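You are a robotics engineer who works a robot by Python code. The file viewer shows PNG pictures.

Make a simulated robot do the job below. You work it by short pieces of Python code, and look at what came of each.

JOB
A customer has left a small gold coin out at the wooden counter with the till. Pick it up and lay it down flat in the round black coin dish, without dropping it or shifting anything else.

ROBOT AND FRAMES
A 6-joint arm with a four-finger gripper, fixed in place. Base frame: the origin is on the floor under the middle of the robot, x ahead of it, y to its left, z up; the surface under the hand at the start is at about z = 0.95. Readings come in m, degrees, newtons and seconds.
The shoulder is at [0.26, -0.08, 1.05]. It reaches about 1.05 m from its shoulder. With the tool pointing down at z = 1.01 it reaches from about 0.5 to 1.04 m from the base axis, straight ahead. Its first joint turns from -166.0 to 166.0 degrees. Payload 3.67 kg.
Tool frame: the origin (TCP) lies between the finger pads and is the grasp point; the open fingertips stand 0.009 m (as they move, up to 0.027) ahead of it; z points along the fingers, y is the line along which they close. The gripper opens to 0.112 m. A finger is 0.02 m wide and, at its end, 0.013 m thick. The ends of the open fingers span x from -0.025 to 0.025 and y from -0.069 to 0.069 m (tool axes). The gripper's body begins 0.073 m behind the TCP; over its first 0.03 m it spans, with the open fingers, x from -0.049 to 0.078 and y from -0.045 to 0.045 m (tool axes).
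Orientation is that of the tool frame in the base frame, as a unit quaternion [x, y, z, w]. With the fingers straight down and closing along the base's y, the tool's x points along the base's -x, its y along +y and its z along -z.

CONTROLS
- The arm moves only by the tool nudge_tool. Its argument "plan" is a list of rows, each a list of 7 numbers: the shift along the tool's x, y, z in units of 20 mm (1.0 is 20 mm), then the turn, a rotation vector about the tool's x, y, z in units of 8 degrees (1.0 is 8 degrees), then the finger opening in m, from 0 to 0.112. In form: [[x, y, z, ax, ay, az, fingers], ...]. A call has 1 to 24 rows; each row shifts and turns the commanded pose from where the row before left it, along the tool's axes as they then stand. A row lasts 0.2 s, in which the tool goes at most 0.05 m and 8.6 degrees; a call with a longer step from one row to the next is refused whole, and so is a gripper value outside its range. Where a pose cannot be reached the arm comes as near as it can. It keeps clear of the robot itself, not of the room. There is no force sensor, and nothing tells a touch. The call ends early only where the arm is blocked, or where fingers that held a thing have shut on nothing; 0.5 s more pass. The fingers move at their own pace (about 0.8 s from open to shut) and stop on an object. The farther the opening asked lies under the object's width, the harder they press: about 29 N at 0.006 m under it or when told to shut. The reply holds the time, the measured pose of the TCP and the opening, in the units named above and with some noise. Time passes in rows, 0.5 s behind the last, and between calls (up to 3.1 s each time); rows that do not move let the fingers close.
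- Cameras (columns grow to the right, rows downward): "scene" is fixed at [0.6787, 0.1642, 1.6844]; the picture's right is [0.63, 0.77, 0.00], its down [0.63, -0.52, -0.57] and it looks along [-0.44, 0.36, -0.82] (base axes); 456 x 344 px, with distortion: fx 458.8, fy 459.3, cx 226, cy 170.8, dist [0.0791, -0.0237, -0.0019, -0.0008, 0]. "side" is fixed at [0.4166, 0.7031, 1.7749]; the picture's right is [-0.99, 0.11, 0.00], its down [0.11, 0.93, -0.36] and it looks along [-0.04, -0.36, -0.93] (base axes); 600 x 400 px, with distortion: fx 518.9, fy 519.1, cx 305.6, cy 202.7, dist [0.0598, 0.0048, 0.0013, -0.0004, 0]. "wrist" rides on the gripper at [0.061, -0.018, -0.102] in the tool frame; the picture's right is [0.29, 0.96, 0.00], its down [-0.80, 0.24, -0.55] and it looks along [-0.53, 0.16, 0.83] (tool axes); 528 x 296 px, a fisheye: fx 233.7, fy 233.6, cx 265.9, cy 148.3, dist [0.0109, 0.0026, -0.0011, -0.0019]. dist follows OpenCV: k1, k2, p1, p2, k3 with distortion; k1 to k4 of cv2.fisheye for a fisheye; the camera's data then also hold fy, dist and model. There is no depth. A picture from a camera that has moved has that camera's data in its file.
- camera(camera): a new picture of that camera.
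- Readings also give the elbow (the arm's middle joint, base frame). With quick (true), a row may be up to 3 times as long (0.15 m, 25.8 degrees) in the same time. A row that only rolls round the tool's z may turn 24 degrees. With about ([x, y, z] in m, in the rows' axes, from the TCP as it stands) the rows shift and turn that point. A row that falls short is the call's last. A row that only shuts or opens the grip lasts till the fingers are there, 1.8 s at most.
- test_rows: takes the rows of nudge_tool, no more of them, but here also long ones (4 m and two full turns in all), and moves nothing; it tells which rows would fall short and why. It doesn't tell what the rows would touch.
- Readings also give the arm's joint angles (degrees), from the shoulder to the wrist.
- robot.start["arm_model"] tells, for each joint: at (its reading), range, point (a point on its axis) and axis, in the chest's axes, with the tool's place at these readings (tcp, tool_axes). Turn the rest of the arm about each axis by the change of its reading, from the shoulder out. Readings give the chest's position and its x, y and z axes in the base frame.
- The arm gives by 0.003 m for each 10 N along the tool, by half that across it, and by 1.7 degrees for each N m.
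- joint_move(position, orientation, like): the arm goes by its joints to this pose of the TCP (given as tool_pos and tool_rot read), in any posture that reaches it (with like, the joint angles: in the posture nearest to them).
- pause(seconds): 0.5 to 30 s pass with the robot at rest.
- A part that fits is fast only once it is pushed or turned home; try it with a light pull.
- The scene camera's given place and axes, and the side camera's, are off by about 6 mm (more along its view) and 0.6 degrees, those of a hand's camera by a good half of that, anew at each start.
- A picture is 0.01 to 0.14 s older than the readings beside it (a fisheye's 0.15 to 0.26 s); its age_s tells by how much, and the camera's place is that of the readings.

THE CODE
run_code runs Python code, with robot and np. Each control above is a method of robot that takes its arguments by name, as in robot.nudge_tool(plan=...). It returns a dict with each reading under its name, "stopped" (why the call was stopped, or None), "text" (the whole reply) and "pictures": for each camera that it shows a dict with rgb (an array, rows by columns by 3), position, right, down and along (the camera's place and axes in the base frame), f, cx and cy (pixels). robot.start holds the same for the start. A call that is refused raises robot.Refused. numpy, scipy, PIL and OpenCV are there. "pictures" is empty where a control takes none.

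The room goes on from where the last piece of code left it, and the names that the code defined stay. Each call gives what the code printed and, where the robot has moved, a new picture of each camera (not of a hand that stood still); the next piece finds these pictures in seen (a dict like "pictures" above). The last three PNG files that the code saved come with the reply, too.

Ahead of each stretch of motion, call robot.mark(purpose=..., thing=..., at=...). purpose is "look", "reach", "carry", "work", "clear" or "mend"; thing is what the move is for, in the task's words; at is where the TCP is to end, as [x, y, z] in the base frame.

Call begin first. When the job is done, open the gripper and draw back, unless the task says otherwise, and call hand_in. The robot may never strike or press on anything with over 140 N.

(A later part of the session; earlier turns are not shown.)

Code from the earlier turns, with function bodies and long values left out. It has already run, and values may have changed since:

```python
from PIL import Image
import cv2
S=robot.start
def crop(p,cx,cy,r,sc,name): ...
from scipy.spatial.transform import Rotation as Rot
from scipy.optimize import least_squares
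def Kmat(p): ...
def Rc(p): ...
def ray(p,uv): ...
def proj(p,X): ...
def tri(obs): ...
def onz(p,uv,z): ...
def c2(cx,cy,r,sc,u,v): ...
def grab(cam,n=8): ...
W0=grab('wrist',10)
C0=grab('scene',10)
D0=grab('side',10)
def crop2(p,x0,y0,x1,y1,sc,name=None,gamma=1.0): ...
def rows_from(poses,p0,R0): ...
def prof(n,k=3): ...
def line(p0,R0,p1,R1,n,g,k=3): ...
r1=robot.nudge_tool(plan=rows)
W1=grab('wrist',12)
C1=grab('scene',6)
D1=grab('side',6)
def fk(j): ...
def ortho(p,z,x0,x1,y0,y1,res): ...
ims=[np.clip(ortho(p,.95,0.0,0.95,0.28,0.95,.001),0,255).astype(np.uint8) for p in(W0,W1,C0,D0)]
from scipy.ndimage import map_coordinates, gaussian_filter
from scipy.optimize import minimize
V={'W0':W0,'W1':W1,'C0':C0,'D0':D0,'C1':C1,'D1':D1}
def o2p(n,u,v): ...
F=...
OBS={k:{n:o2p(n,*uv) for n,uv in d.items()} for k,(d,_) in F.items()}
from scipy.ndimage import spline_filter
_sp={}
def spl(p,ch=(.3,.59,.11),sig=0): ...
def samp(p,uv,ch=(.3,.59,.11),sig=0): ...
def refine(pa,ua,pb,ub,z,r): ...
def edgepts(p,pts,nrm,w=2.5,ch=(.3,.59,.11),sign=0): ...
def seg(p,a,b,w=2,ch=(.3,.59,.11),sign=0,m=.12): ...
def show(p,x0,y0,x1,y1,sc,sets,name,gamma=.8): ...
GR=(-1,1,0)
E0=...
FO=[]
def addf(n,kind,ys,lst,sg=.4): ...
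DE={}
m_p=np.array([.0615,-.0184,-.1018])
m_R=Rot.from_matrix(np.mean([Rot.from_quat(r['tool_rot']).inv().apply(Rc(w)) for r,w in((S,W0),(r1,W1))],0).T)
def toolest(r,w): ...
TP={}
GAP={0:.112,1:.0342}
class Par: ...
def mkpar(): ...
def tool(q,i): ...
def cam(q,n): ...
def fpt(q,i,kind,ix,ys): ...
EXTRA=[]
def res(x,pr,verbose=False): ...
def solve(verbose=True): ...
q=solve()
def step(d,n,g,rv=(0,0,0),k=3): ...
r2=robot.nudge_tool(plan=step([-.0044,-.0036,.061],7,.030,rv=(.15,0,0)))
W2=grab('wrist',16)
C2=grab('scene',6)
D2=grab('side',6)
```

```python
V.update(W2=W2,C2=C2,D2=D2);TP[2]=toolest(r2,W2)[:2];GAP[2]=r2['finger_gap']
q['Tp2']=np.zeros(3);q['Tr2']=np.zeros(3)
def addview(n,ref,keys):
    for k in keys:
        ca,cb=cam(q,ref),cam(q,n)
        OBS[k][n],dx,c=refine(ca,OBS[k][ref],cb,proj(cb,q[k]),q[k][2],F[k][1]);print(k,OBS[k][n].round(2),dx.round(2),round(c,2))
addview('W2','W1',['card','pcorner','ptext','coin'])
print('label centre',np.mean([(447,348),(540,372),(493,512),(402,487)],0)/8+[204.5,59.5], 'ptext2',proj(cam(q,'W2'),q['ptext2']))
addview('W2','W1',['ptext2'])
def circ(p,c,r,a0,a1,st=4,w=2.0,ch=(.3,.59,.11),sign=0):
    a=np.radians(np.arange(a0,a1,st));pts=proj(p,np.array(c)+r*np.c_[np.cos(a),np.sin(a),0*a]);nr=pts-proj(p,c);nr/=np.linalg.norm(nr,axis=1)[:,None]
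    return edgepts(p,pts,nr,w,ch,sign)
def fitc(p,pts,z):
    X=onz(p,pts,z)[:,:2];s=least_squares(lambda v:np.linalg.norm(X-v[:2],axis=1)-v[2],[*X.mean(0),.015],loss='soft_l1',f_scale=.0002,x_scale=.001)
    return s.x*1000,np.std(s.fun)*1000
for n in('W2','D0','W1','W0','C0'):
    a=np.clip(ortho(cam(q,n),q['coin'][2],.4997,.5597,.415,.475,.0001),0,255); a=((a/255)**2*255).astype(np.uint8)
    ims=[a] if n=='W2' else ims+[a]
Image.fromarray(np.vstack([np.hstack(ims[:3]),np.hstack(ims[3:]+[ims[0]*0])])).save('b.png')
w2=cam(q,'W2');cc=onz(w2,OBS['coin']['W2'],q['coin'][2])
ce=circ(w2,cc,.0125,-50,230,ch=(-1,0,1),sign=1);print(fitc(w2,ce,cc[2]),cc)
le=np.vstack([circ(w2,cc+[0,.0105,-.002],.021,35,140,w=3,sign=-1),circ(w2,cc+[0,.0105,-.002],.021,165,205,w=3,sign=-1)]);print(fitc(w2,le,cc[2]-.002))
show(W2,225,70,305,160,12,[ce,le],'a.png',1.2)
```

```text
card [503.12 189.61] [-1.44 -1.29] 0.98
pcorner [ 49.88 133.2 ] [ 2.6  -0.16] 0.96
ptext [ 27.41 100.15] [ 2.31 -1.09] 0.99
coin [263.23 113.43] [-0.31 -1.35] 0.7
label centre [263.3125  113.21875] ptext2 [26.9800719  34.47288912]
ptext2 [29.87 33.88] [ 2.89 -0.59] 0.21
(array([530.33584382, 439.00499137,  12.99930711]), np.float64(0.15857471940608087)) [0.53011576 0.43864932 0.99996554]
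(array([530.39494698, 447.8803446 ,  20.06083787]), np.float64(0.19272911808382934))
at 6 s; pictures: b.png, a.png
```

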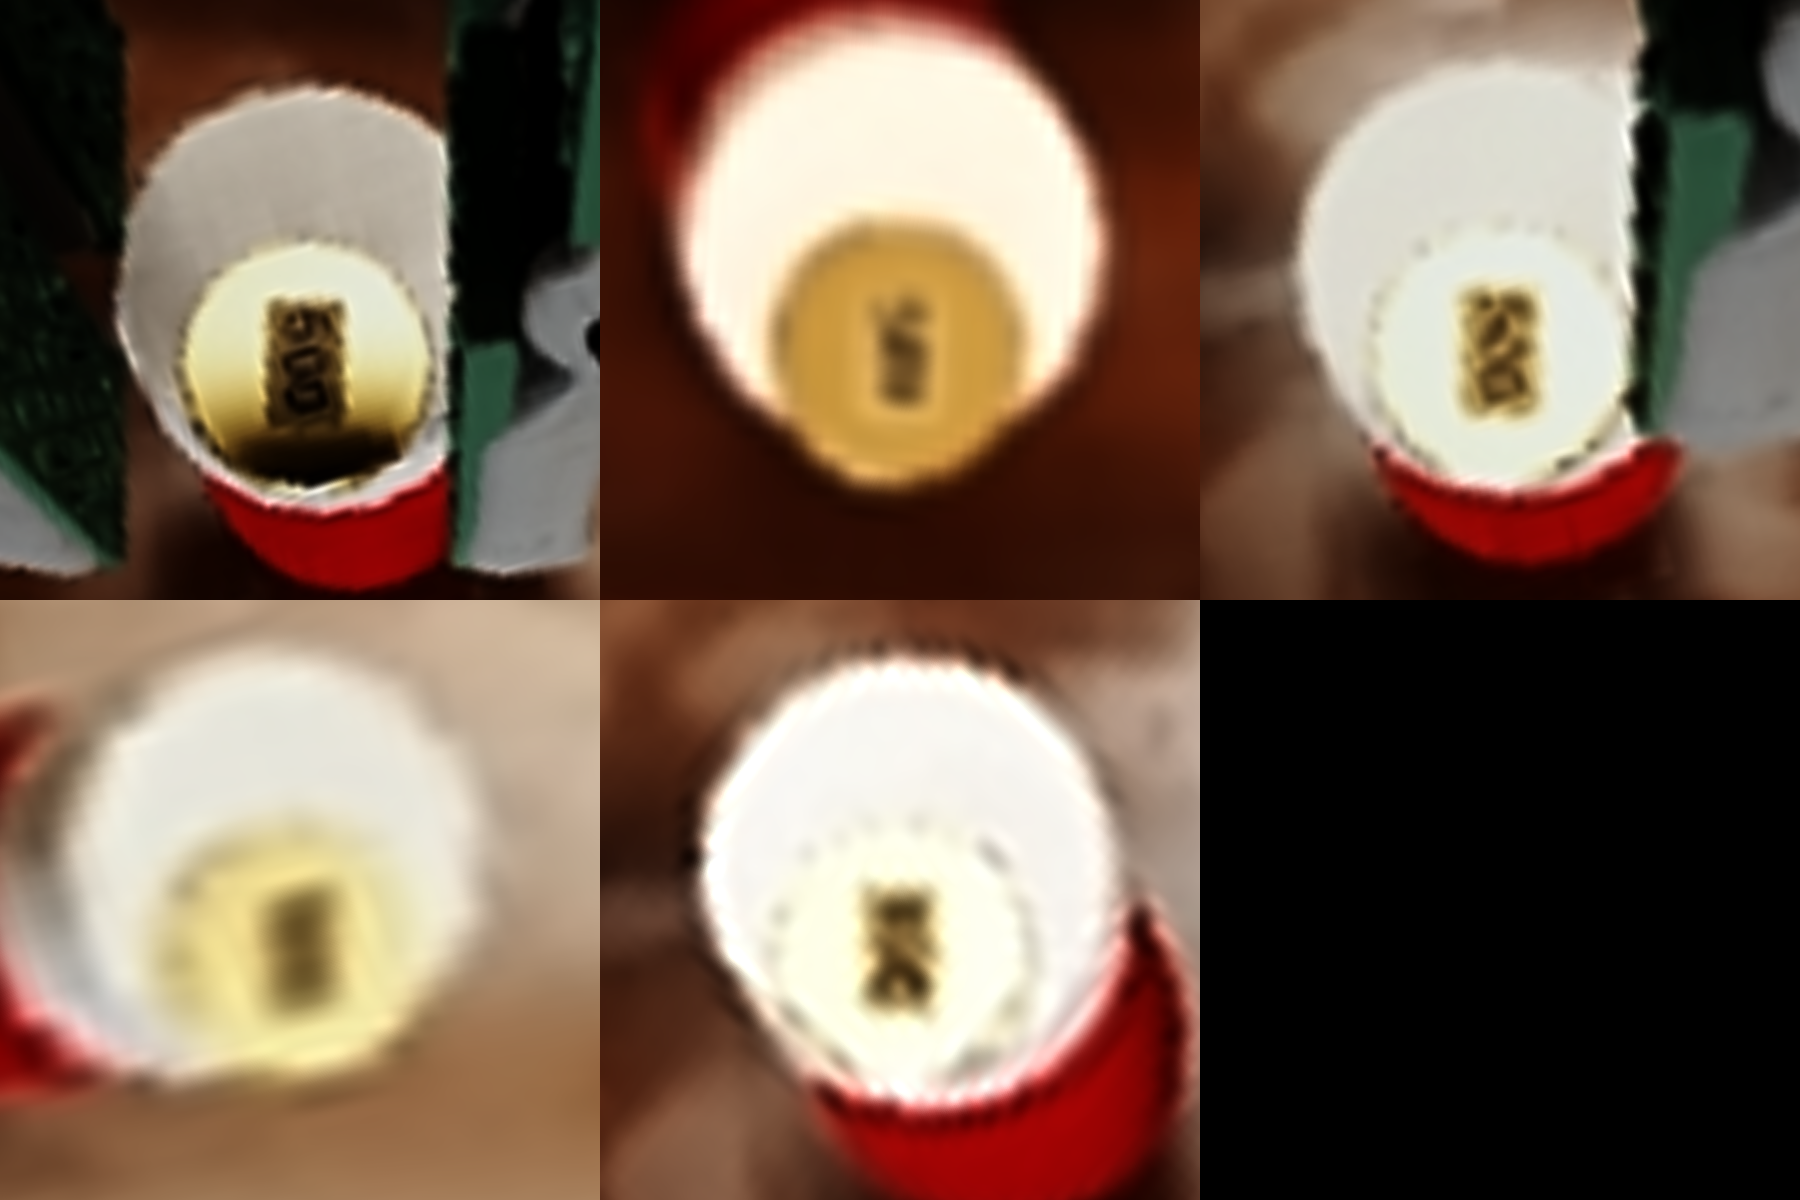

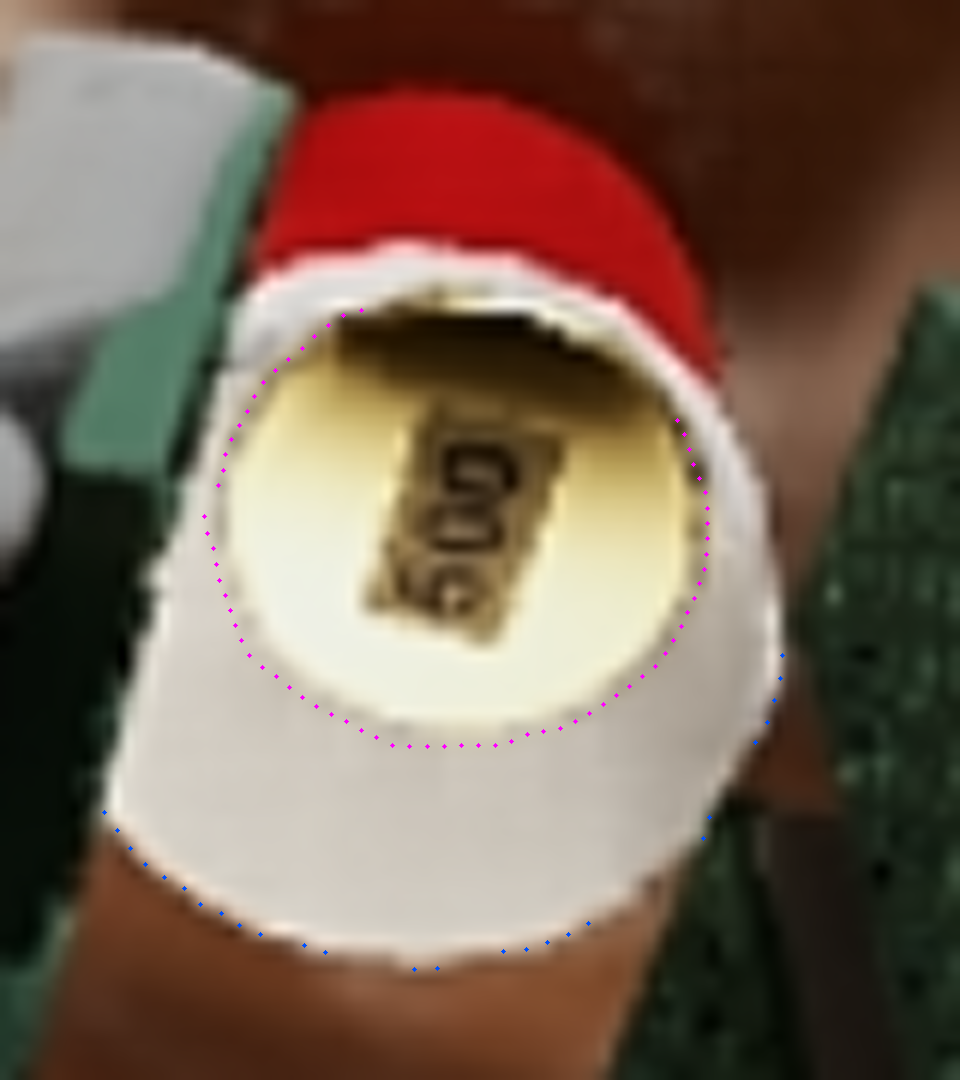

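```python
OBS['ptext2'].pop('W2',None); OBS['coin']['W2']=np.array([263.3,113.3])
addf('C2','mid',-1,{1:(304,274.3)},.25);addf('C2','base',-1,{1:(310,258.6)},.25);addf('C2','mid',1,{1:(277.6,246.2)},.35)
addf('D2','mid',1,{-1:(228.5,239.2)},.25);addf('D2','base',1,{-1:(222.2,227.2)},.35);addf('D2','base',-1,{-1:(180.3,232.5)},.5);addf('D2','tip',-1,{3:(203,252)},.5);addf('D2','tip',1,{3:(225.3,248.7)},.5)
addf('W2','tip',1,{0:(301.8,92.9),3:(274.1,160.1)});addf('W2','tip',-1,{0:(249.1,77.4)})
FO[:]=[f for f in FO if not(f[0]=='C1' and f[1]=='tip')]
MASK=np.ones((296,528),np.uint8)
cv2.fillPoly(MASK,[np.array([(212,55),(290,55),(335,95),(360,135),(400,150),(420,190),(410,235),(490,235),(528,296),(40,296),(70,235),(100,205),(135,190),(170,100)])],0)
yy,xx=np.mgrid[:296,:528];MASK[np.hypot(xx-265.9,yy-148.3)>256]=0;MASK[:3]=0
def tablematch(na,nb,q,r=.022,thr=.93):
    ca,cb=cam(q,na),cam(q,nb);z=q['ptext'][2];out=[]
    g=np.linspace(-r,r,31);G=np.array([(a,b,0) for a in g for b in g]);B=np.c_[np.ones(len(G)),G[:,:2]/r,(G[:,:2]/r)**2,G[:,0]*G[:,1]/r/r];Qb=np.linalg.qr(B)[0]
    def hp(v): return v-Qb@(Qb.T@v)
    def ok(uv):
        u=np.round(uv).astype(int)
        return (u.min()>=0) and u[:,0].max()<528 and u[:,1].max()<296 and MASK[u[:,1],u[:,0]].all()
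    for x in np.arange(.17,.9,.035):
        for y in np.arange(.31,.75,.035):
            X=np.array([x,y,z]);ua,ub=proj(ca,X+G),proj(cb,X+G)
            if not(ok(ua) and ok(ub)): continue
            A=hp(samp(ca,ua,sig=.8));sa=A.std();A/=sa;d=np.zeros(2)
            for it in range(12):
                b=hp(samp(cb,ub+d,sig=.8));s=b.std()
                J=np.c_[[hp(samp(cb,ub+d+e,sig=.8)-samp(cb,ub+d-e,sig=.8))/.4/s for e in np.eye(2)*.2]].T
                d=d+np.clip(np.linalg.lstsq(J,A-b/s,rcond=None)[0],-1,1)
            c=np.mean(A*b/s)
            if c>thr and np.abs(d).max()<5:
                Cv=np.linalg.inv(J.T@J/len(G)*6)*2*(1-c)+np.eye(2)*.06**2
                out.append((na,nb,proj(ca,X),proj(cb,X)+d,np.linalg.cholesky(np.linalg.inv(Cv)).T))
    return out
TM={('W1','W2'):tablematch('W1','W2',q)};print(len(TM['W1','W2']))
def ftab(q,cs,verbose):
    o=[]
    for (na,nb),L in TM.items():
        e=proj(cs[nb],onz(cs[na],np.array([l[2] for l in L]),q['ptext'][2]))-np.array([l[3] for l in L])
        e=np.einsum('nij,nj->ni',np.array([l[4] for l in L]),e).ravel();o.append(e)
        if verbose: print('table',na,nb,e.std())
    return np.concatenate(o)
lc=np.array([.5297,.4492,.998])
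LE={'W2':le,'W1':circ(cam(q,'W1'),lc,.0207,60,200,sign=-1),'W0':circ(cam(q,'W0'),lc,.0207,-40,90,8,sign=-1,ch=(0,0,1)),'C0':circ(cam(q,'C0'),lc,.0207,40,200,8,sign=-1),'D0':np.vstack([circ(cam(q,'D0'),lc,.0207,-40,20,8,sign=-1),circ(cam(q,'D0'),lc,.0207,200,230,8,sign=-1)])}
for n,pts in LE.items(): print(n,len(pts),fitc(cam(q,n),pts,.998))
def flid(q,cs,verbose):
    o=[]
    for n,pts in LE.items():
        X=onz(cs[n],pts,q['lid'][2]);d=X[:,:2]-q['lid'][:2];d/=np.linalg.norm(d,axis=1)[:,None];d=np.c_[d,0*d[:,0]]
        u=proj(cs[n],q['lid'][:3]+d*q['lid'][3]);t=proj(cs[n],q['lid'][:3]+d*q['lid'][3]+np.cross([0,0,1e-4],d))-u
        nr=np.c_[-t[:,1],t[:,0]];nr/=np.linalg.norm(nr,axis=1)[:,None];nr*=np.sign(np.sum(nr*(u-proj(cs[n],q['lid'][:3])),1))[:,None]
        e=np.sum((pts-u)*nr,1)-q['bias'][list(LE).index(n)]*1000;o.append(e/.4)
        if verbose: print('lid',n,e.mean().round(2),e.std().round(2))
    return np.concatenate(o)
EXTRA[:]=[ftab,flid]
_mk=mkpar
def mkpar():
    pr=_mk()
    for i in TP:
        if i>1: pr.add(f'g{i}',GAP[i]/2,.0002)
        if i>0: pr.add(f'gc{i}',0,.0002)
    pr.add('lid',[*lc,.0205],.02);pr.add('bias',[.0002]*len(LE),.00012)
    return pr
def fpt(q,i,kind,ix,ys):
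    g=q[f'g{i}'][0];z=q[f'z{min(i,1)}'][0];c=q[f'gc{i}'][0] if i else 0
    if kind in('tip','top'):
        x=[q['xo'][0],q['xi'][0],-q['xi'][0],-q['xo'][0]][ix]
        return np.array([x,c+ys*(g+q['gy'][0]),z]) if kind=='tip' else np.array([x,c+ys*(g+q['gyt'][0]),z-q['len'][0]])
    if kind=='mid': m=q['mid'];return np.array([ix*m[0],c+ys*(g+m[1]),z-m[2]])
    m=q['base'];return np.array([ix*m[0],ys*m[1],m[2]])
q=solve()
for i in TP: t,R=tool(q,i);print(t,R.as_matrix()[2])
```

```text
55
W2 26 (array([530.3993828 , 447.86267452,  20.0556998 ]), np.float64(0.1926792820237148))
W1 34 (array([530.07921481, 449.03312003,  21.12689862]), np.float64(0.3409494479633023))
W0 17 (array([529.57256963, 449.7124439 ,  20.44147599]), np.float64(0.3737516157674159))
C0 20 (array([529.99216711, 449.29393553,  20.85847968]), np.float64(0.22779510704669337))
D0 12 (array([529.40795623, 449.4640919 ,  21.04694675]), np.float64(0.12056638114529182))
plate D0 [0.02 0.01]
plate W0 [-0.07  0.04]
plate C0 [-0.03 -0.05]
roll W0 [0.1  0.01]
roll C0 [-0.01  0.1 ]
ink C0 [ 0.03 -0.1 ]
ink W0 [-0.11 -0.03]
card D0 [0.01 0.05]
card W1 [-0.03 -0.16]
card C1 [ 0.28 -0.17]
card W2 [0.1  0.08]
pcorner W1 [0.32 0.25]
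pcorner D0 [0.02 0.28]
pcorner W2 [-0.17 -0.91]
ptext W1 [ 0.02 -0.03]
ptext D0 [-0.09 -0.03]
ptext W2 [0.12 0.02]
ptext2 W1 [-0.07  0.04]
ptext2 D0 [ 0.05 -0.05]
coin W1 [-0.08  0.23]
coin W0 [-0.04 -0.07]
coin C0 [-0.04  0.1 ]
coin D0 [ 0.26 -0.21]
coin W2 [-0.07 -0.06]
W0 tip 0 -1 [0.08 0.43]
W0 tip 1 -1 [ 0.09 -0.28]
W0 tip 2 -1 [0.14 0.25]
W0 tip 3 -1 [-0.3   0.14]
W0 tip 0 1 [ 0.21 -0.32]
W0 tip 1 1 [0.6  0.14]
W0 tip 2 1 [-0.26 -0.16]
W0 tip 3 1 [-0.03 -0.14]
W0 top 0 -1 [-0.34 -0.56]
W0 top 0 1 [-0.72 -0.03]
W0 top 1 1 [-0.3   0.51]
W0 top 2 1 [-0.12  0.3 ]
W0 top 3 1 [0.03 0.85]
W1 tip 0 1 [0.12 0.62]
W1 tip 1 1 [ 0.15 -0.07]
W1 tip 2 1 [ 0.2  -0.58]
W1 tip 3 1 [0.03 0.06]
W1 tip 0 -1 [0.41 0.17]
W1 top 0 1 [ 0.35 -1.04]
W1 top 1 1 [-0.29 -0.51]
W1 top 2 1 [-0.18 -0.48]
W1 top 3 1 [-0.44  0.17]
W1 top 0 -1 [-0.81 -0.43]
W1 top 1 -1 [-0.14  0.88]
W1 top 2 -1 [-0.22  0.6 ]
W1 top 3 -1 [ 0.33 -0.22]
W1 mid 1 -1 [0.29 0.52]
W1 mid 1 1 [0.04 0.29]
W0 mid 1 -1 [-0.24 -0.07]
W0 mid 1 1 [-0.21 -0.55]
W1 base 1 -1 [ 0.19 -0.36]
W1 base 1 1 [ 0.63 -0.06]
C0 mid -1 -1 [-0.02 -0.02]
C0 mid -1 1 [ 0.49 -0.01]
C0 base -1 -1 [-0.05 -0.11]
C0 tip 3 1 [-0.44 -0.28]
C0 tip 2 1 [-0.21  0.14]
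C0 tip 1 1 [-0.28  0.27]
C0 tip 0 1 [-0.16  0.45]
C1 mid 1 -1 [0.13 0.18]
C1 base 1 -1 [-0.1   0.16]
C1 mid 1 1 [-0.01  0.33]
D1 mid -1 1 [0.08 0.52]
D1 tip 3 -1 [0.17 0.08]
D1 tip 3 1 [0.03 0.64]
D1 base -1 1 [0.02 0.18]
D1 base -1 -1 [ 0.27 -0.03]
C2 mid 1 -1 [ 0.05 -0.09]
C2 base 1 -1 [ 0.15 -0.49]
C2 mid 1 1 [-0.18 -0.38]
D2 mid -1 1 [-0.33 -0.12]
D2 base -1 1 [-0.1  -0.36]
D2 base -1 -1 [-0.19 -0.84]
D2 tip 3 -1 [ 1.03 -1.14]
D2 tip 3 1 [-0.93 -0.22]
W2 tip 0 1 [-0.06  0.15]
W2 tip 3 1 [ 0.77 -0.06]
W2 tip 0 -1 [-0.25  0.06]
dish W0 3.908788686066542e-06 0.0004997028339059561
dish C0 -0.00010162475644035296 0.0008467008841258284
dish D0 5.3131065195361245e-05 0.0005463509437386465
table W1 W2 0.6562056968867451
lid W2 -0.03 0.25
lid W1 0.05 0.35
lid W0 0.01 0.15
lid C0 0.0 0.14
lid D0 0.01 0.09
Cp [ 6.18 -3.11  6.26] [1.16 1.01 1.36]
Cr [ -3.65   1.18 -14.01] [1.43 1.41 1.46]
Dp [-2.21  2.75  7.92] [1.58 2.13 1.89]
Dr [ 1.46 -1.44  1.88] [2.64 2.01 1.47]
Wp [1.01 0.61 3.04] [0.28 0.15 0.54]
Wr [-2.27  6.01 -1.98] [1.43 1.05 0.82]
Tp0 [ 0.04  0.   -0.17] [0.39 0.33 0.39]
Tr0 [0.08 0.49 0.42] [1.09 1.12 1.08]
Tp1 [-0.12  0.28 -1.25] [0.28 0.28 0.63]
Tr1 [-0.69 -0.47 -0.32] [0.9  0.92 0.82]
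Tp2 [ 0.05 -0.28  2.7 ] [0.29 0.29 0.7 ]
Tr2 [-0.06  0.7   0.12] [0.78 0.88 0.82]
xo [24.74] [0.11]
xi [5.11] [0.09]
g0 [56.2] [0.23]
g1 [17.26] [0.16]
gy [0.44] [0.18]
gyt [2.03] [0.2]
z0 [8.85] [0.33]
z1 [26.76] [0.34]
len [44.51] [0.25]
mid [26.26 13.22 48.49] [0.19 0.21 0.34]
base [ 26.39  28.22 -77.76] [0.27 0.16 0.51]
dish [383.69 550.26 966.64  74.59] [0.44 0.51 0.96 0.23]
plate [160.58 688.75 960.12] [0.98 1.02 1.33]
roll [ 187.78  808.85 1014.31] [1.02 1.87 1.56]
ink [319.85 829.49 963.98] [0.79 1.66 1.57]
card [101.13 449.22 968.5 ] [1.27 0.61 1.18]
pcorner [777.82 551.95 949.45] [1.03 0.71 1.14]
ptext [814.73 513.3  949.42] [1.15 0.64 1.14]
ptext2 [796.46 428.78 949.42] [1.12 0.59 1.14]
coin [529.78 439.65 999.24] [0.32 0.37 0.9 ]
gc1 [-0.08] [0.08]
g2 [15.17] [0.16]
gc2 [-0.08] [0.12]
lid [529.98 449.69 996.16  20.81] [0.32 0.38 0.95 0.18]
bias [0.15 0.26 0.21 0.21 0.21] [0.11 0.1  0.11 0.09 0.1 ]
coin top rel. tip centre (tool axes, mm) [ 0.79699403 -0.30846678 11.35217548] [0.25497    0.15498362 0.56590439]
[0.29076993 0.40766679 1.19856564] [ 1.55465270e-03  6.22550825e-04 -9.99998598e-01]
[0.52640036 0.4353952  1.09463358] [-4.15831579e-04  3.73361708e-03 -9.99992944e-01]
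[0.52965835 0.44051206 1.03735371] [ 0.00169054  0.00481565 -0.99998698]
at 6 s; pictures: none, as the robot has not moved
```

```python
W2b=grab('wrist',16);C2b=grab('scene',6);D2b=grab('side',6)
for p in (W2['all'][0],W2['all'][-1],seen['wrist'],W2b['all'][0],W2b['all'][-1]): print(p['position'],p['along'],p['age_s'])
def shift(pa,pb,c,r):
    g=np.arange(-r,r+.1,.5);G=np.array([(a,b) for a in g for b in g])+c
    pa=dict(pa,rgb=np.asarray(pa['rgb'],float));pb=dict(pb,rgb=np.asarray(pb['rgb'],float));KEEP.extend([pa,pb])
    A=samp(pa,G,sig=.6);A=(A-A.mean())/A.std()
    def f(d):
        B=samp(pb,G+d,sig=.6);return -np.mean(A*(B-B.mean())/B.std())
    s=minimize(f,[0,0],method='Nelder-Mead',options=dict(initial_simplex=[[0,0],[.4,0],[0,.4]],xatol=.005));return s.x.round(2)
KEEP=[]
for p in (W2['all'][0],W2['all'][1],W2['all'][-1],seen['wrist'],W2b): print(shift(W2,p,(263,113),12),shift(W2,p,(30,100),12),shift(W2,p,(503,189),12))
for p in (W1['all'][0],W1['all'][1],W1['all'][-1]): print(shift(W1,p,(258,89),8),shift(W1,p,(50,85),12),shift(W1,p,(483,172),12))
print(shift(C2,C2b,(300,230),20),shift(D2,D2b,(195,210),20))
print([p['age_s'] for p in W2['all']])
```

```text
[0.5485 0.3786 1.1368] [-0.1647  0.5287 -0.8327] 0.204
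[0.5485 0.3786 1.1368] [-0.1647  0.5287 -0.8327] 0.204
[0.5485 0.3786 1.1368] [-0.1647  0.5287 -0.8327] 0.204
[0.5485 0.3786 1.1368] [-0.1647  0.5287 -0.8327] 0.204
[0.5485 0.3786 1.1368] [-0.1647  0.5287 -0.8327] 0.204
[-0. -0.] [0. 0.] [ 0. -0.]
[ 0. -0.] [0. 0.] [0. 0.]
[ 0. -0.] [0. 0.] [ 0. -0.]
[0. 0.] [0. 0.] [0. 0.]
[0. 0.] [0. 0.] [0. 0.]
[-0.  0.] [0. 0.] [-0.  0.]
[ 0. -0.] [0. 0.] [ 0. -0.]
[0. 0.] [-0. -0.] [-0.  0.]
[0. 0.] [0. 0.]
[0.204, 0.204, 0.204, 0.204, 0.204, 0.204, 0.204, 0.204, 0.204, 0.204, 0.204, 0.204, 0.204, 0.204, 0.204, 0.204]
at 6 s; pictures: none, as the robot has not moved
```

```python
r3=robot.pause(seconds=0.5);print(r3['text'])
W3=grab('wrist',16);C3=grab('scene',6);D3=grab('side',6)
print(toolest(r3,W3))
print(shift(W2,W3,(263,113),12),shift(W2,W3,(30,100),12),shift(W2,W3,(503,189),12),shift(W2,W3,(207,103),8),shift(W2,W3,(347,142),8))
print(shift(C2,C3,(310,225),15),shift(D2,D3,(195,210),20))
```

```text
clock: 6.0
tool_pos: [0.5303, 0.4415, 1.0338]
tool_rot: [0.707, -0.707, -0.001, 0.002]
finger_gap: 0.0305
joint angles: [-69.4, 27.1, 0.0, 90.1, 0.2, 62.9, -20.8]
elbow: [0.3411, 0.1353, 1.4094]
chest position: [0.2606, 0.0009, 1.049]
chest axes: [[1.0, 0.0, -0.0013], [0.0, 1.0, -0.0011], [0.0013, 0.0011, 1.0]]
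(array([0.52954124, 0.44073662, 1.03489501]), Rotation.from_matrix(array([[ 1.25563740e-03, -9.99988128e-01, -4.70829344e-03],
                            [-9.99998805e-01, -1.25137534e-03, -9.08060228e-04],
                            [ 9.02157605e-04,  4.70942801e-03, -9.99988504e-01]])), array([[0.5303    , 0.4415    , 1.0338    ],
       [0.52922183, 0.43987546, 1.03546849],
       [0.52910188, 0.44083439, 1.03541653]]))
[-0.3   1.72] [-1.2   0.59] [0.99 0.86] [-0.01 -0.01] [0.01 0.01]
[-0.31  0.01] [ 0.33 -0.04]
at 6 s; pictures: scene, wrist, side
```

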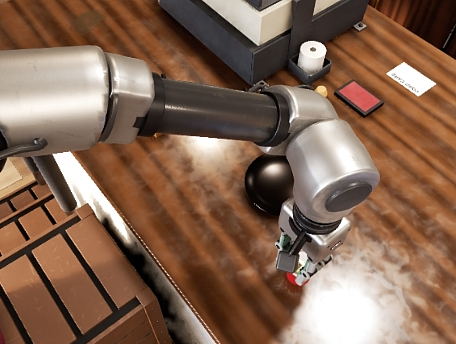

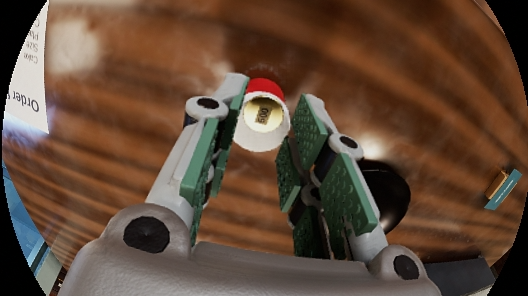

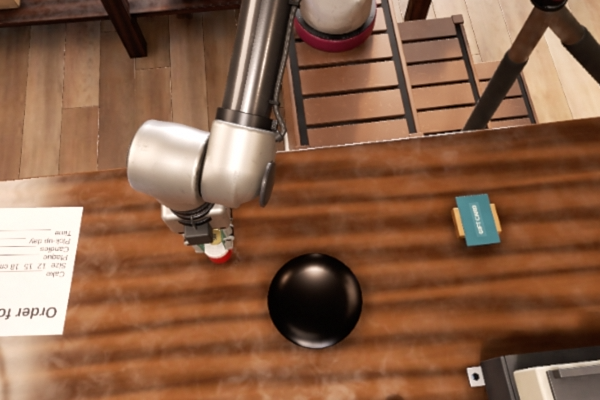

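```python
V.update(W2=W3,C2=C3,D2=D3);TP[2]=toolest(r3,W3)[:2]
for i,f in enumerate(FO):
    if f[0] in('C2','D2'):
        d=shift(*( (C2,C3) if f[0]=='C2' else (D2,D3)),f[4],4);print(f[:4],d);FO[i]=(*f[:4],f[4]+d,f[5])
print('static',shift(C2,C3,(360,98),15),shift(D2,D3,(477,220),20),shift(C0,C3,(360,98),15),shift(D0,D3,(477,220),20),shift(C0,C1,(360,98),15),shift(D0,D1,(477,220),20))
OBS['coin']['W2']=np.array([263.3-.3,113.3+1.72])
q['Tp2']=np.zeros(3)
addview('W2','W1',['card','ptext']);OBS['pcorner'].pop('W2')
TM={('W1','W2'):tablematch('W1','W2',q)}
w2=cam(q,'W2');cc=onz(w2,OBS['coin']['W2'],q['coin'][2])
LE['W2']=np.vstack([circ(w2,cc+[0,.010,-.002],.0207,45,140,w=3,sign=-1),circ(w2,cc+[0,.010,-.002],.0207,172,205,w=2,sign=-1)])
show(W3,225,70,305,160,12,[LE['W2'],OBS['coin']['W2']],'a.png',1.2)
q=solve(False)
for i in TP: t,R=tool(q,i);print(t,R.as_matrix()[2])
```

```text
('C2', 'mid', 1, -1) [-0.2  -0.03]
('C2', 'base', 1, -1) [-0.2   0.11]
('C2', 'mid', 1, 1) [-0.22 -0.04]
('D2', 'mid', -1, 1) [0.22 0.11]
('D2', 'base', -1, 1) [0.5  0.07]
('D2', 'base', -1, -1) [ 0.33 -0.01]
('D2', 'tip', 3, -1) [0.17 0.18]
('D2', 'tip', 3, 1) [ 0.08 -0.03]
static [ 0. -0.] [0. 0.] [-0.01 -0.  ] [ 0.02 -0.04] [1.08 0.07] [ 0.01 -0.04]
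card [504.14 190.42] [ 0.07 -0.1 ] 0.99
ptext [ 26.21 100.71] [ 0.02 -0.11] 0.99
Cp [ 6.04 -3.15  6.3 ] [1.09 0.98 1.32]
Cr [ -3.86   1.41 -14.2 ] [1.4  1.4  1.41]
Dp [-2.23  2.43  7.61] [1.57 2.07 1.86]
Dr [ 1.26 -1.59  2.01] [2.58 2.   1.46]
Wp [0.82 0.63 3.42] [0.27 0.15 0.52]
Wr [-2.49  6.12 -2.13] [1.33 1.04 0.81]
Tp0 [ 0.15  0.03 -0.03] [0.39 0.33 0.36]
Tr0 [-0.1   0.27  0.34] [1.08 1.08 1.07]
Tp1 [-0.09  0.19 -0.73] [0.28 0.27 0.38]
Tr1 [-0.67 -0.04 -0.2 ] [0.91 0.89 0.82]
Tp2 [-0.08 -0.22  0.63] [0.29 0.28 0.41]
Tr2 [0.53 0.14 0.07] [0.78 0.83 0.82]
xo [24.66] [0.11]
xi [5.09] [0.09]
g0 [56.11] [0.22]
g1 [17.26] [0.16]
gy [0.37] [0.18]
gyt [1.95] [0.19]
z0 [8.88] [0.32]
z1 [26.7] [0.34]
len [44.36] [0.24]
mid [26.1  13.18 48.25] [0.19 0.21 0.33]
base [ 26.17  28.21 -77.39] [0.26 0.16 0.5 ]
dish [383.89 550.2  966.84  74.54] [0.43 0.49 0.81 0.22]
plate [160.91 688.59 960.26] [0.93 0.99 1.26]
roll [ 188.06  808.61 1014.44] [0.99 1.82 1.5 ]
ink [320.07 829.3  964.17] [0.78 1.6  1.47]
card [101.47 449.12 968.82] [1.2  0.61 0.98]
pcorner [777.93 551.48 949.7 ] [0.98 0.67 0.88]
ptext [814.56 513.33 949.69] [1.08 0.63 0.88]
ptext2 [796.33 428.82 949.69] [1.05 0.58 0.88]
coin [529.78 439.79 999.69] [0.32 0.36 0.73]
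gc1 [-0.09] [0.08]
g2 [15.16] [0.16]
gc2 [-0.06] [0.12]
lid [530.02 449.76 996.44  20.81] [0.32 0.37 0.78 0.17]
bias [0.18 0.26 0.2  0.15 0.21] [0.1  0.1  0.11 0.09 0.1 ]
coin top rel. tip centre (tool axes, mm) [ 0.69078221 -0.4657526   9.12638835] [0.25200037 0.15328707 0.55067747]
[0.29087607 0.40769044 1.1987088 ] [ 1.34207435e-03  8.12304241e-04 -9.99998769e-01]
[0.52642786 0.4353065  1.09515364] [ 5.89880182e-06  3.71035696e-03 -9.99993117e-01]
[0.52946546 0.44051954 1.03552043] [ 0.00104658  0.00418097 -0.99999071]
at 6 s; pictures: a.png
```

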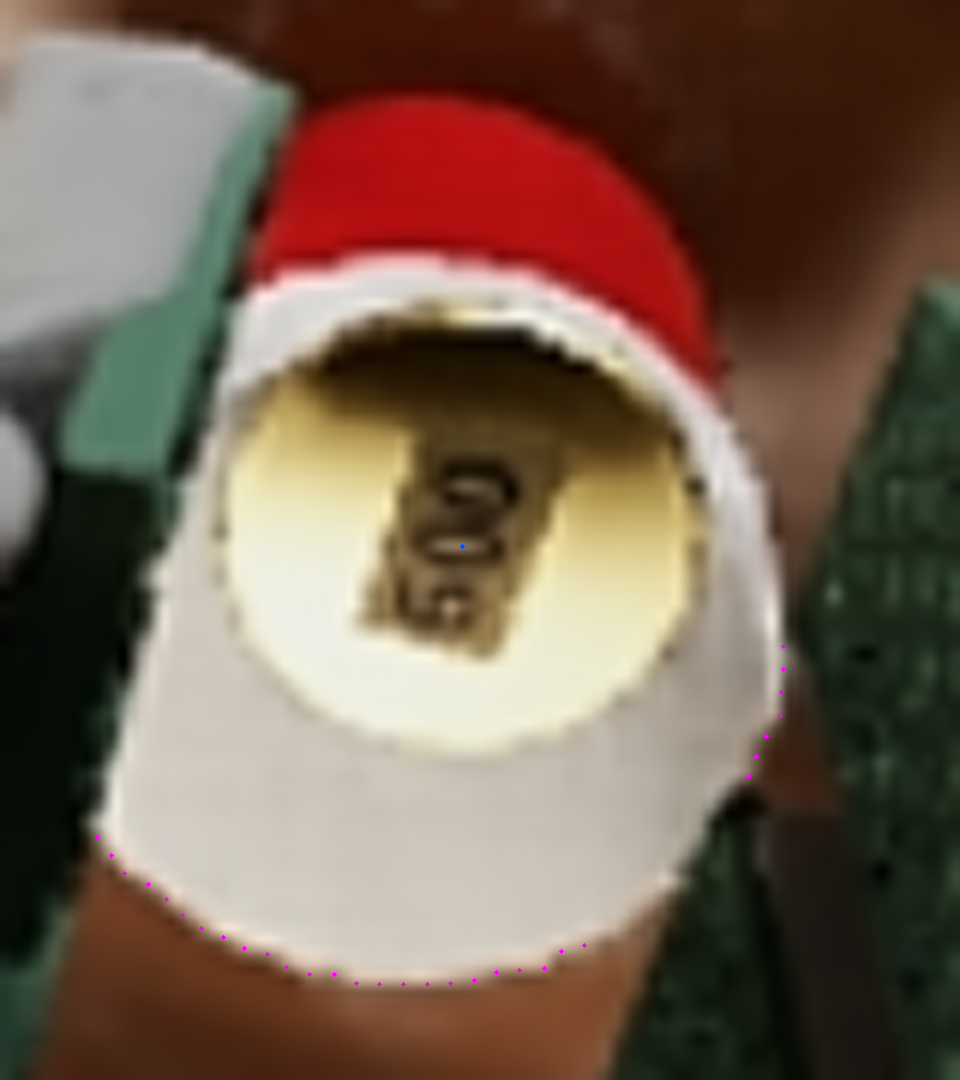

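```python
robot.mark(purpose='reach',thing='small gold coin',at=[0.530,0.440,1.0235])
r=robot.nudge_tool(plan=step([.0006,-.00045,.0113],4,.030,k=2)); print(r['text'])
r4=robot.pause(seconds=0.5);print(r4['text'])
W4=grab('wrist',16);C4=grab('scene',6);D4=grab('side',6)
print(toolest(r4,W4))
def relpose(ca,pb,t0,R0,z):
    # pose of a new wrist picture from the counter's grain, against the solved view ca
    m=cv2.erode(MASK,np.ones((15,15),np.uint8))>0
    uv=np.c_[xx[m],yy[m]].astype(float);d=ray(ca,uv);X=onz(ca,uv,z)
    k=(d[:,2]<-.2)&(X[:,0]>.19)&(X[:,0]<.92)&(X[:,1]>.3)&(X[:,1]<.75);uv=uv[k];X=X[k]
    def bp(p):
        g=np.log(np.asarray(p['rgb'],float)@[.5,.4,.1]+10);return spline_filter(gaussian_filter(g,.8)-gaussian_filter(g,3))
    a,b=bp(ca),bp(pb);A=map_coordinates(a,uv[:,::-1].T,prefilter=False)
    def mk(v):
        p=dict(pb);R=R0*Rot.from_rotvec(v[3:]);t=t0+v[:3];p['position']=t+R.apply(m_p+q['Wp']);p['right'],p['down'],p['along']=(R*m_R*Rot.from_rotvec(q['Wr'])).as_matrix().T;return p,t,R
    s=least_squares(lambda v:map_coordinates(b,proj(mk(v)[0],X)[:,::-1].T,prefilter=False,mode='nearest')-A,np.zeros(6)+1e-5,x_scale=.001,loss='soft_l1',f_scale=.01)
    return mk(s.x)
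w3=cam(q,'W2');t3,R3=tool(q,2)
w4,t4,R4=relpose(w3,W4,t3+toolest(r4,W4)[0]-TP[2][0],R3,q['ptext'][2])
print('moved',R3.inv().apply(t4-t3)*1000,np.degrees((R3.inv()*R4).as_rotvec()),R4.as_matrix()[2])
print('coin rel tips',(R4.inv().apply(q['coin']-t4)-[0,0,q['z1'][0]])*1000)
tips=[proj(w4,t4+R4.apply(fpt(q,2,'tip',i,s))) for i in range(4) for s in(-1,1)]
show(W4,220,70,310,170,12,[proj(w4,q['coin']),tips],'a.png',1.0)
crop2(D4,180,205,255,280,12,'b.png',0.8);crop2(C4,260,230,335,305,12,'c.png',0.8);
```

```text
clock: 7.0
tool_pos: [0.5309, 0.4403, 1.0251]
tool_rot: [0.707, -0.707, -0.001, 0.001]
finger_gap: 0.0305
joint angles: [-69.2, 27.6, 0.0, 90.9, 0.2, 61.5, -21.0]
elbow: [0.3413, 0.137, 1.4071]
joints allow a turn about the tool's z of: [190.0, -150.0]
chest position: [0.2605, 0.0008, 1.049]
chest axes: [[1.0, 0.0, -0.0013], [0.0, 1.0, -0.001], [0.0013, 0.001, 1.0]]
clock: 7.5
tool_pos: [0.5308, 0.4405, 1.0251]
tool_rot: [0.707, -0.707, -0.001, 0.001]
finger_gap: 0.0305
joint angles: [-69.2, 27.6, 0.0, 90.9, 0.2, 61.5, -20.9]
elbow: [0.3413, 0.137, 1.4071]
chest position: [0.2605, 0.0008, 1.049]
chest axes: [[1.0, 0.0, -0.0012], [0.0, 1.0, -0.0009], [0.0012, 0.0009, 1.0]]
(array([0.53111452, 0.44059255, 1.02491588]), Rotation.from_matrix(array([[ 4.49857501e-04, -9.99993511e-01, -3.57427533e-03],
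                            [-9.99999404e-01, -4.53408869e-04,  9.92842799e-04],
                            [-9.94456965e-04,  3.57382656e-03, -9.99993119e-01]])), array([[0.5308    , 0.4405    , 1.0251    ],
       [0.53149362, 0.44105671, 1.02420641],
       [0.53104995, 0.44022092, 1.02544123]]))
moved [ 0.28430833 -1.3547909  10.27419919] [0.05931433 0.01331901 0.00847757] [ 0.00127958  0.00314557 -0.99999423]
coin rel tips [ 0.40066748  0.91543108 -1.14865104]
at 8 s; pictures: scene, wrist, side, a.png, b.png, c.png
```

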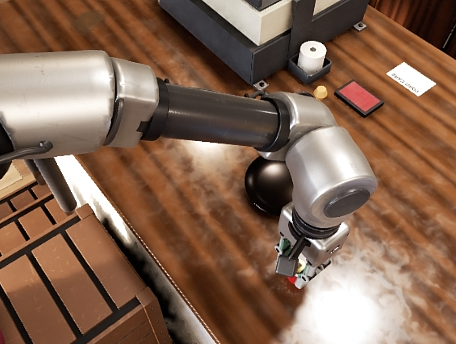

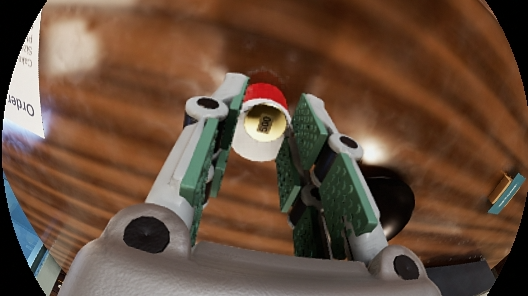

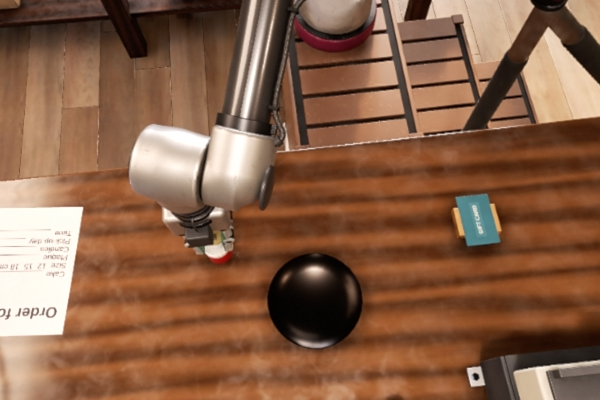

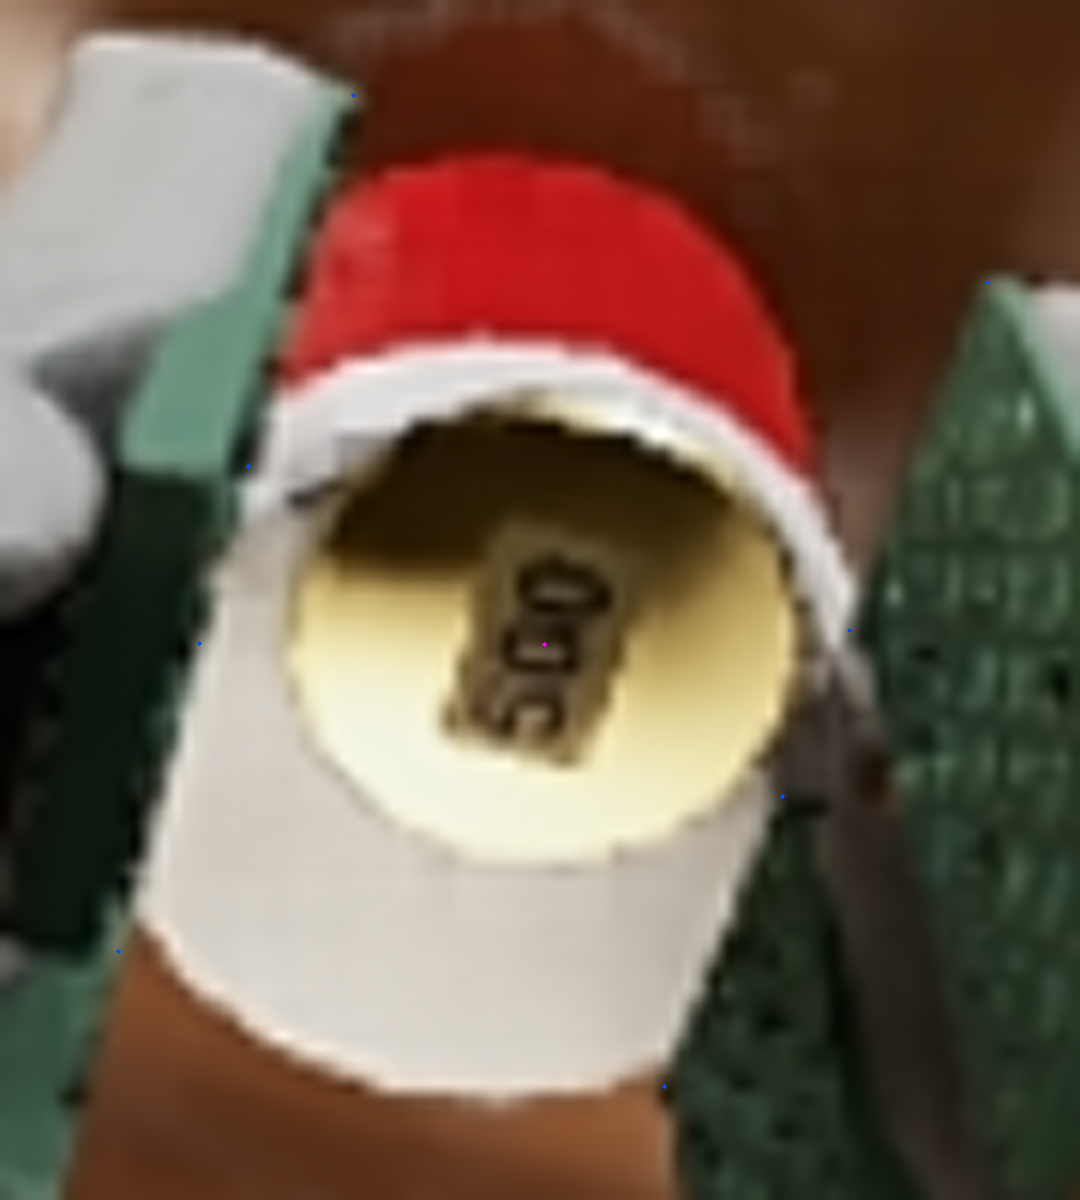

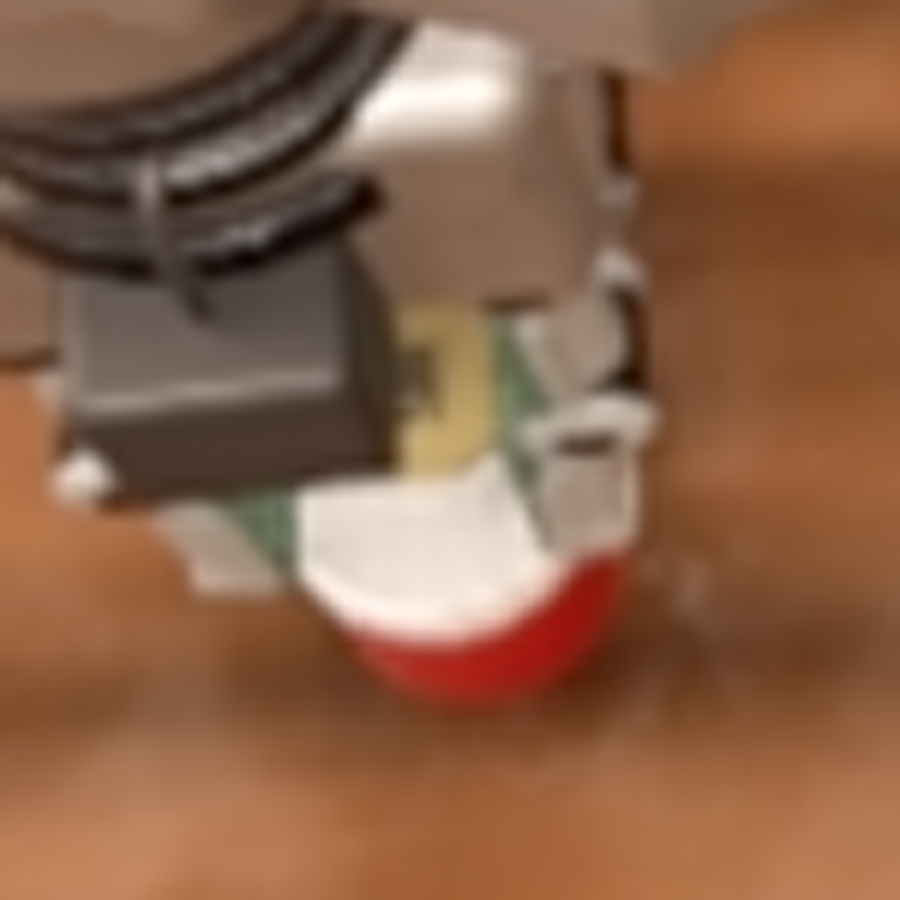

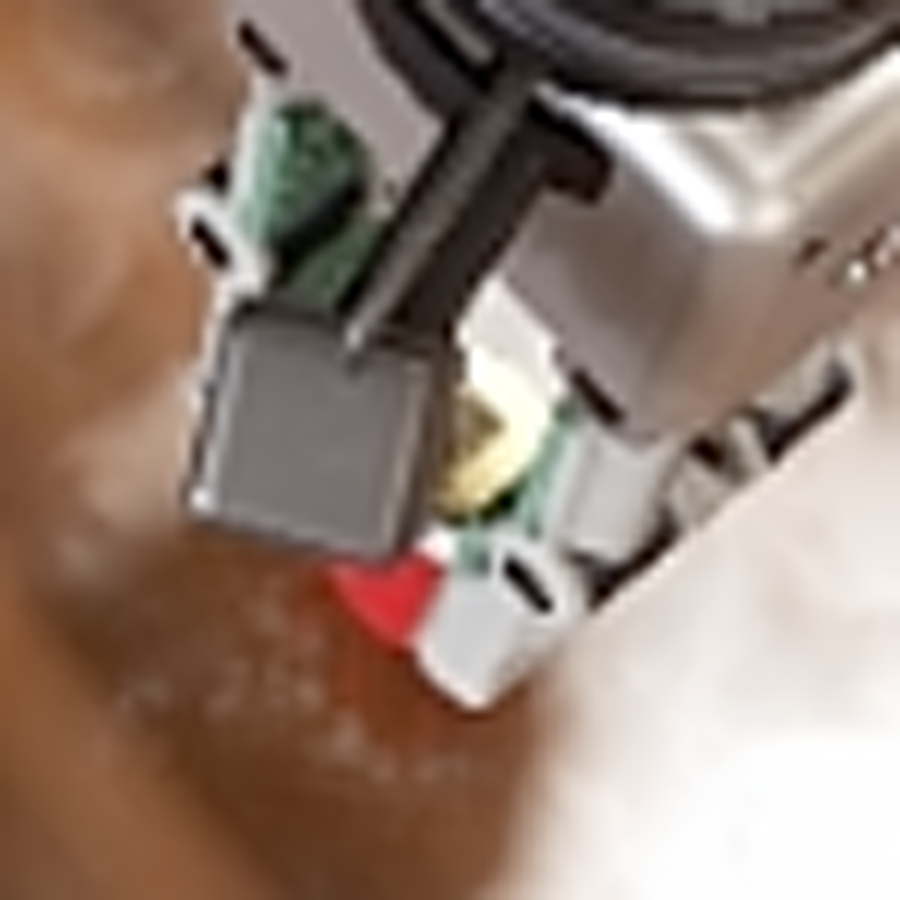

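```python
for c,rr in(((207,103),7),((347,142),7),((305,130),8),((283,165),6),((290,195),7),((222,175),6),((146,234),15)): print(c,shift(W3,W4,c,rr))
le3=np.vstack([circ(w3,q['lid'][:3],.0209,50,130,2,w=2,sign=-1)]);le4=circ(w4,q['lid'][:3],.0209,50,130,2,w=2,sign=-1)
for w,l in((w3,le3),(w4,le4)):
    X=onz(w,l,q['lid'][2]);print(np.mean(np.linalg.norm(X[:,:2]-q['lid'][:2],axis=1))*1000)
print(refine(w3,OBS['coin']['W2'],w4,proj(w4,onz(w3,OBS['coin']['W2'],q['coin'][2])),q['coin'][2],.0035))
ims=[]
for w in(w3,w4):
    a=np.clip(ortho(w,.9975,.505,.555,.42,.475,.00006),0,255); ims.append(a.astype(np.uint8))
Image.fromarray(np.hstack(ims)).save('a.png')
a=np.clip(W4['rgb'][98:165,238:300],0,255).astype(np.uint8);Image.fromarray(a).resize((62*16,67*16),Image.NEAREST).save('b.png')
print(shift(D0,D4,(220,260),3),shift(D3,D4,(220,260),3))
```

```text
(207, 103) [-0.06 -0.03]
(347, 142) [ 0.01 -0.01]
(305, 130) [ 0.06 -0.02]
(283, 165) [0.09 0.18]
(290, 195) [-0.08  0.11]
(222, 175) [-1.    3.43]
(146, 234) [0.01 0.01]
20.981464732936377
21.098934784550654
(array([265.19437991, 123.92938399]), array([0.25204155, 0.47839211]), np.float64(0.949770439088097))
[-0.24  0.21] [-0.26  0.21]
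at 8 s; pictures: a.png, b.png
```

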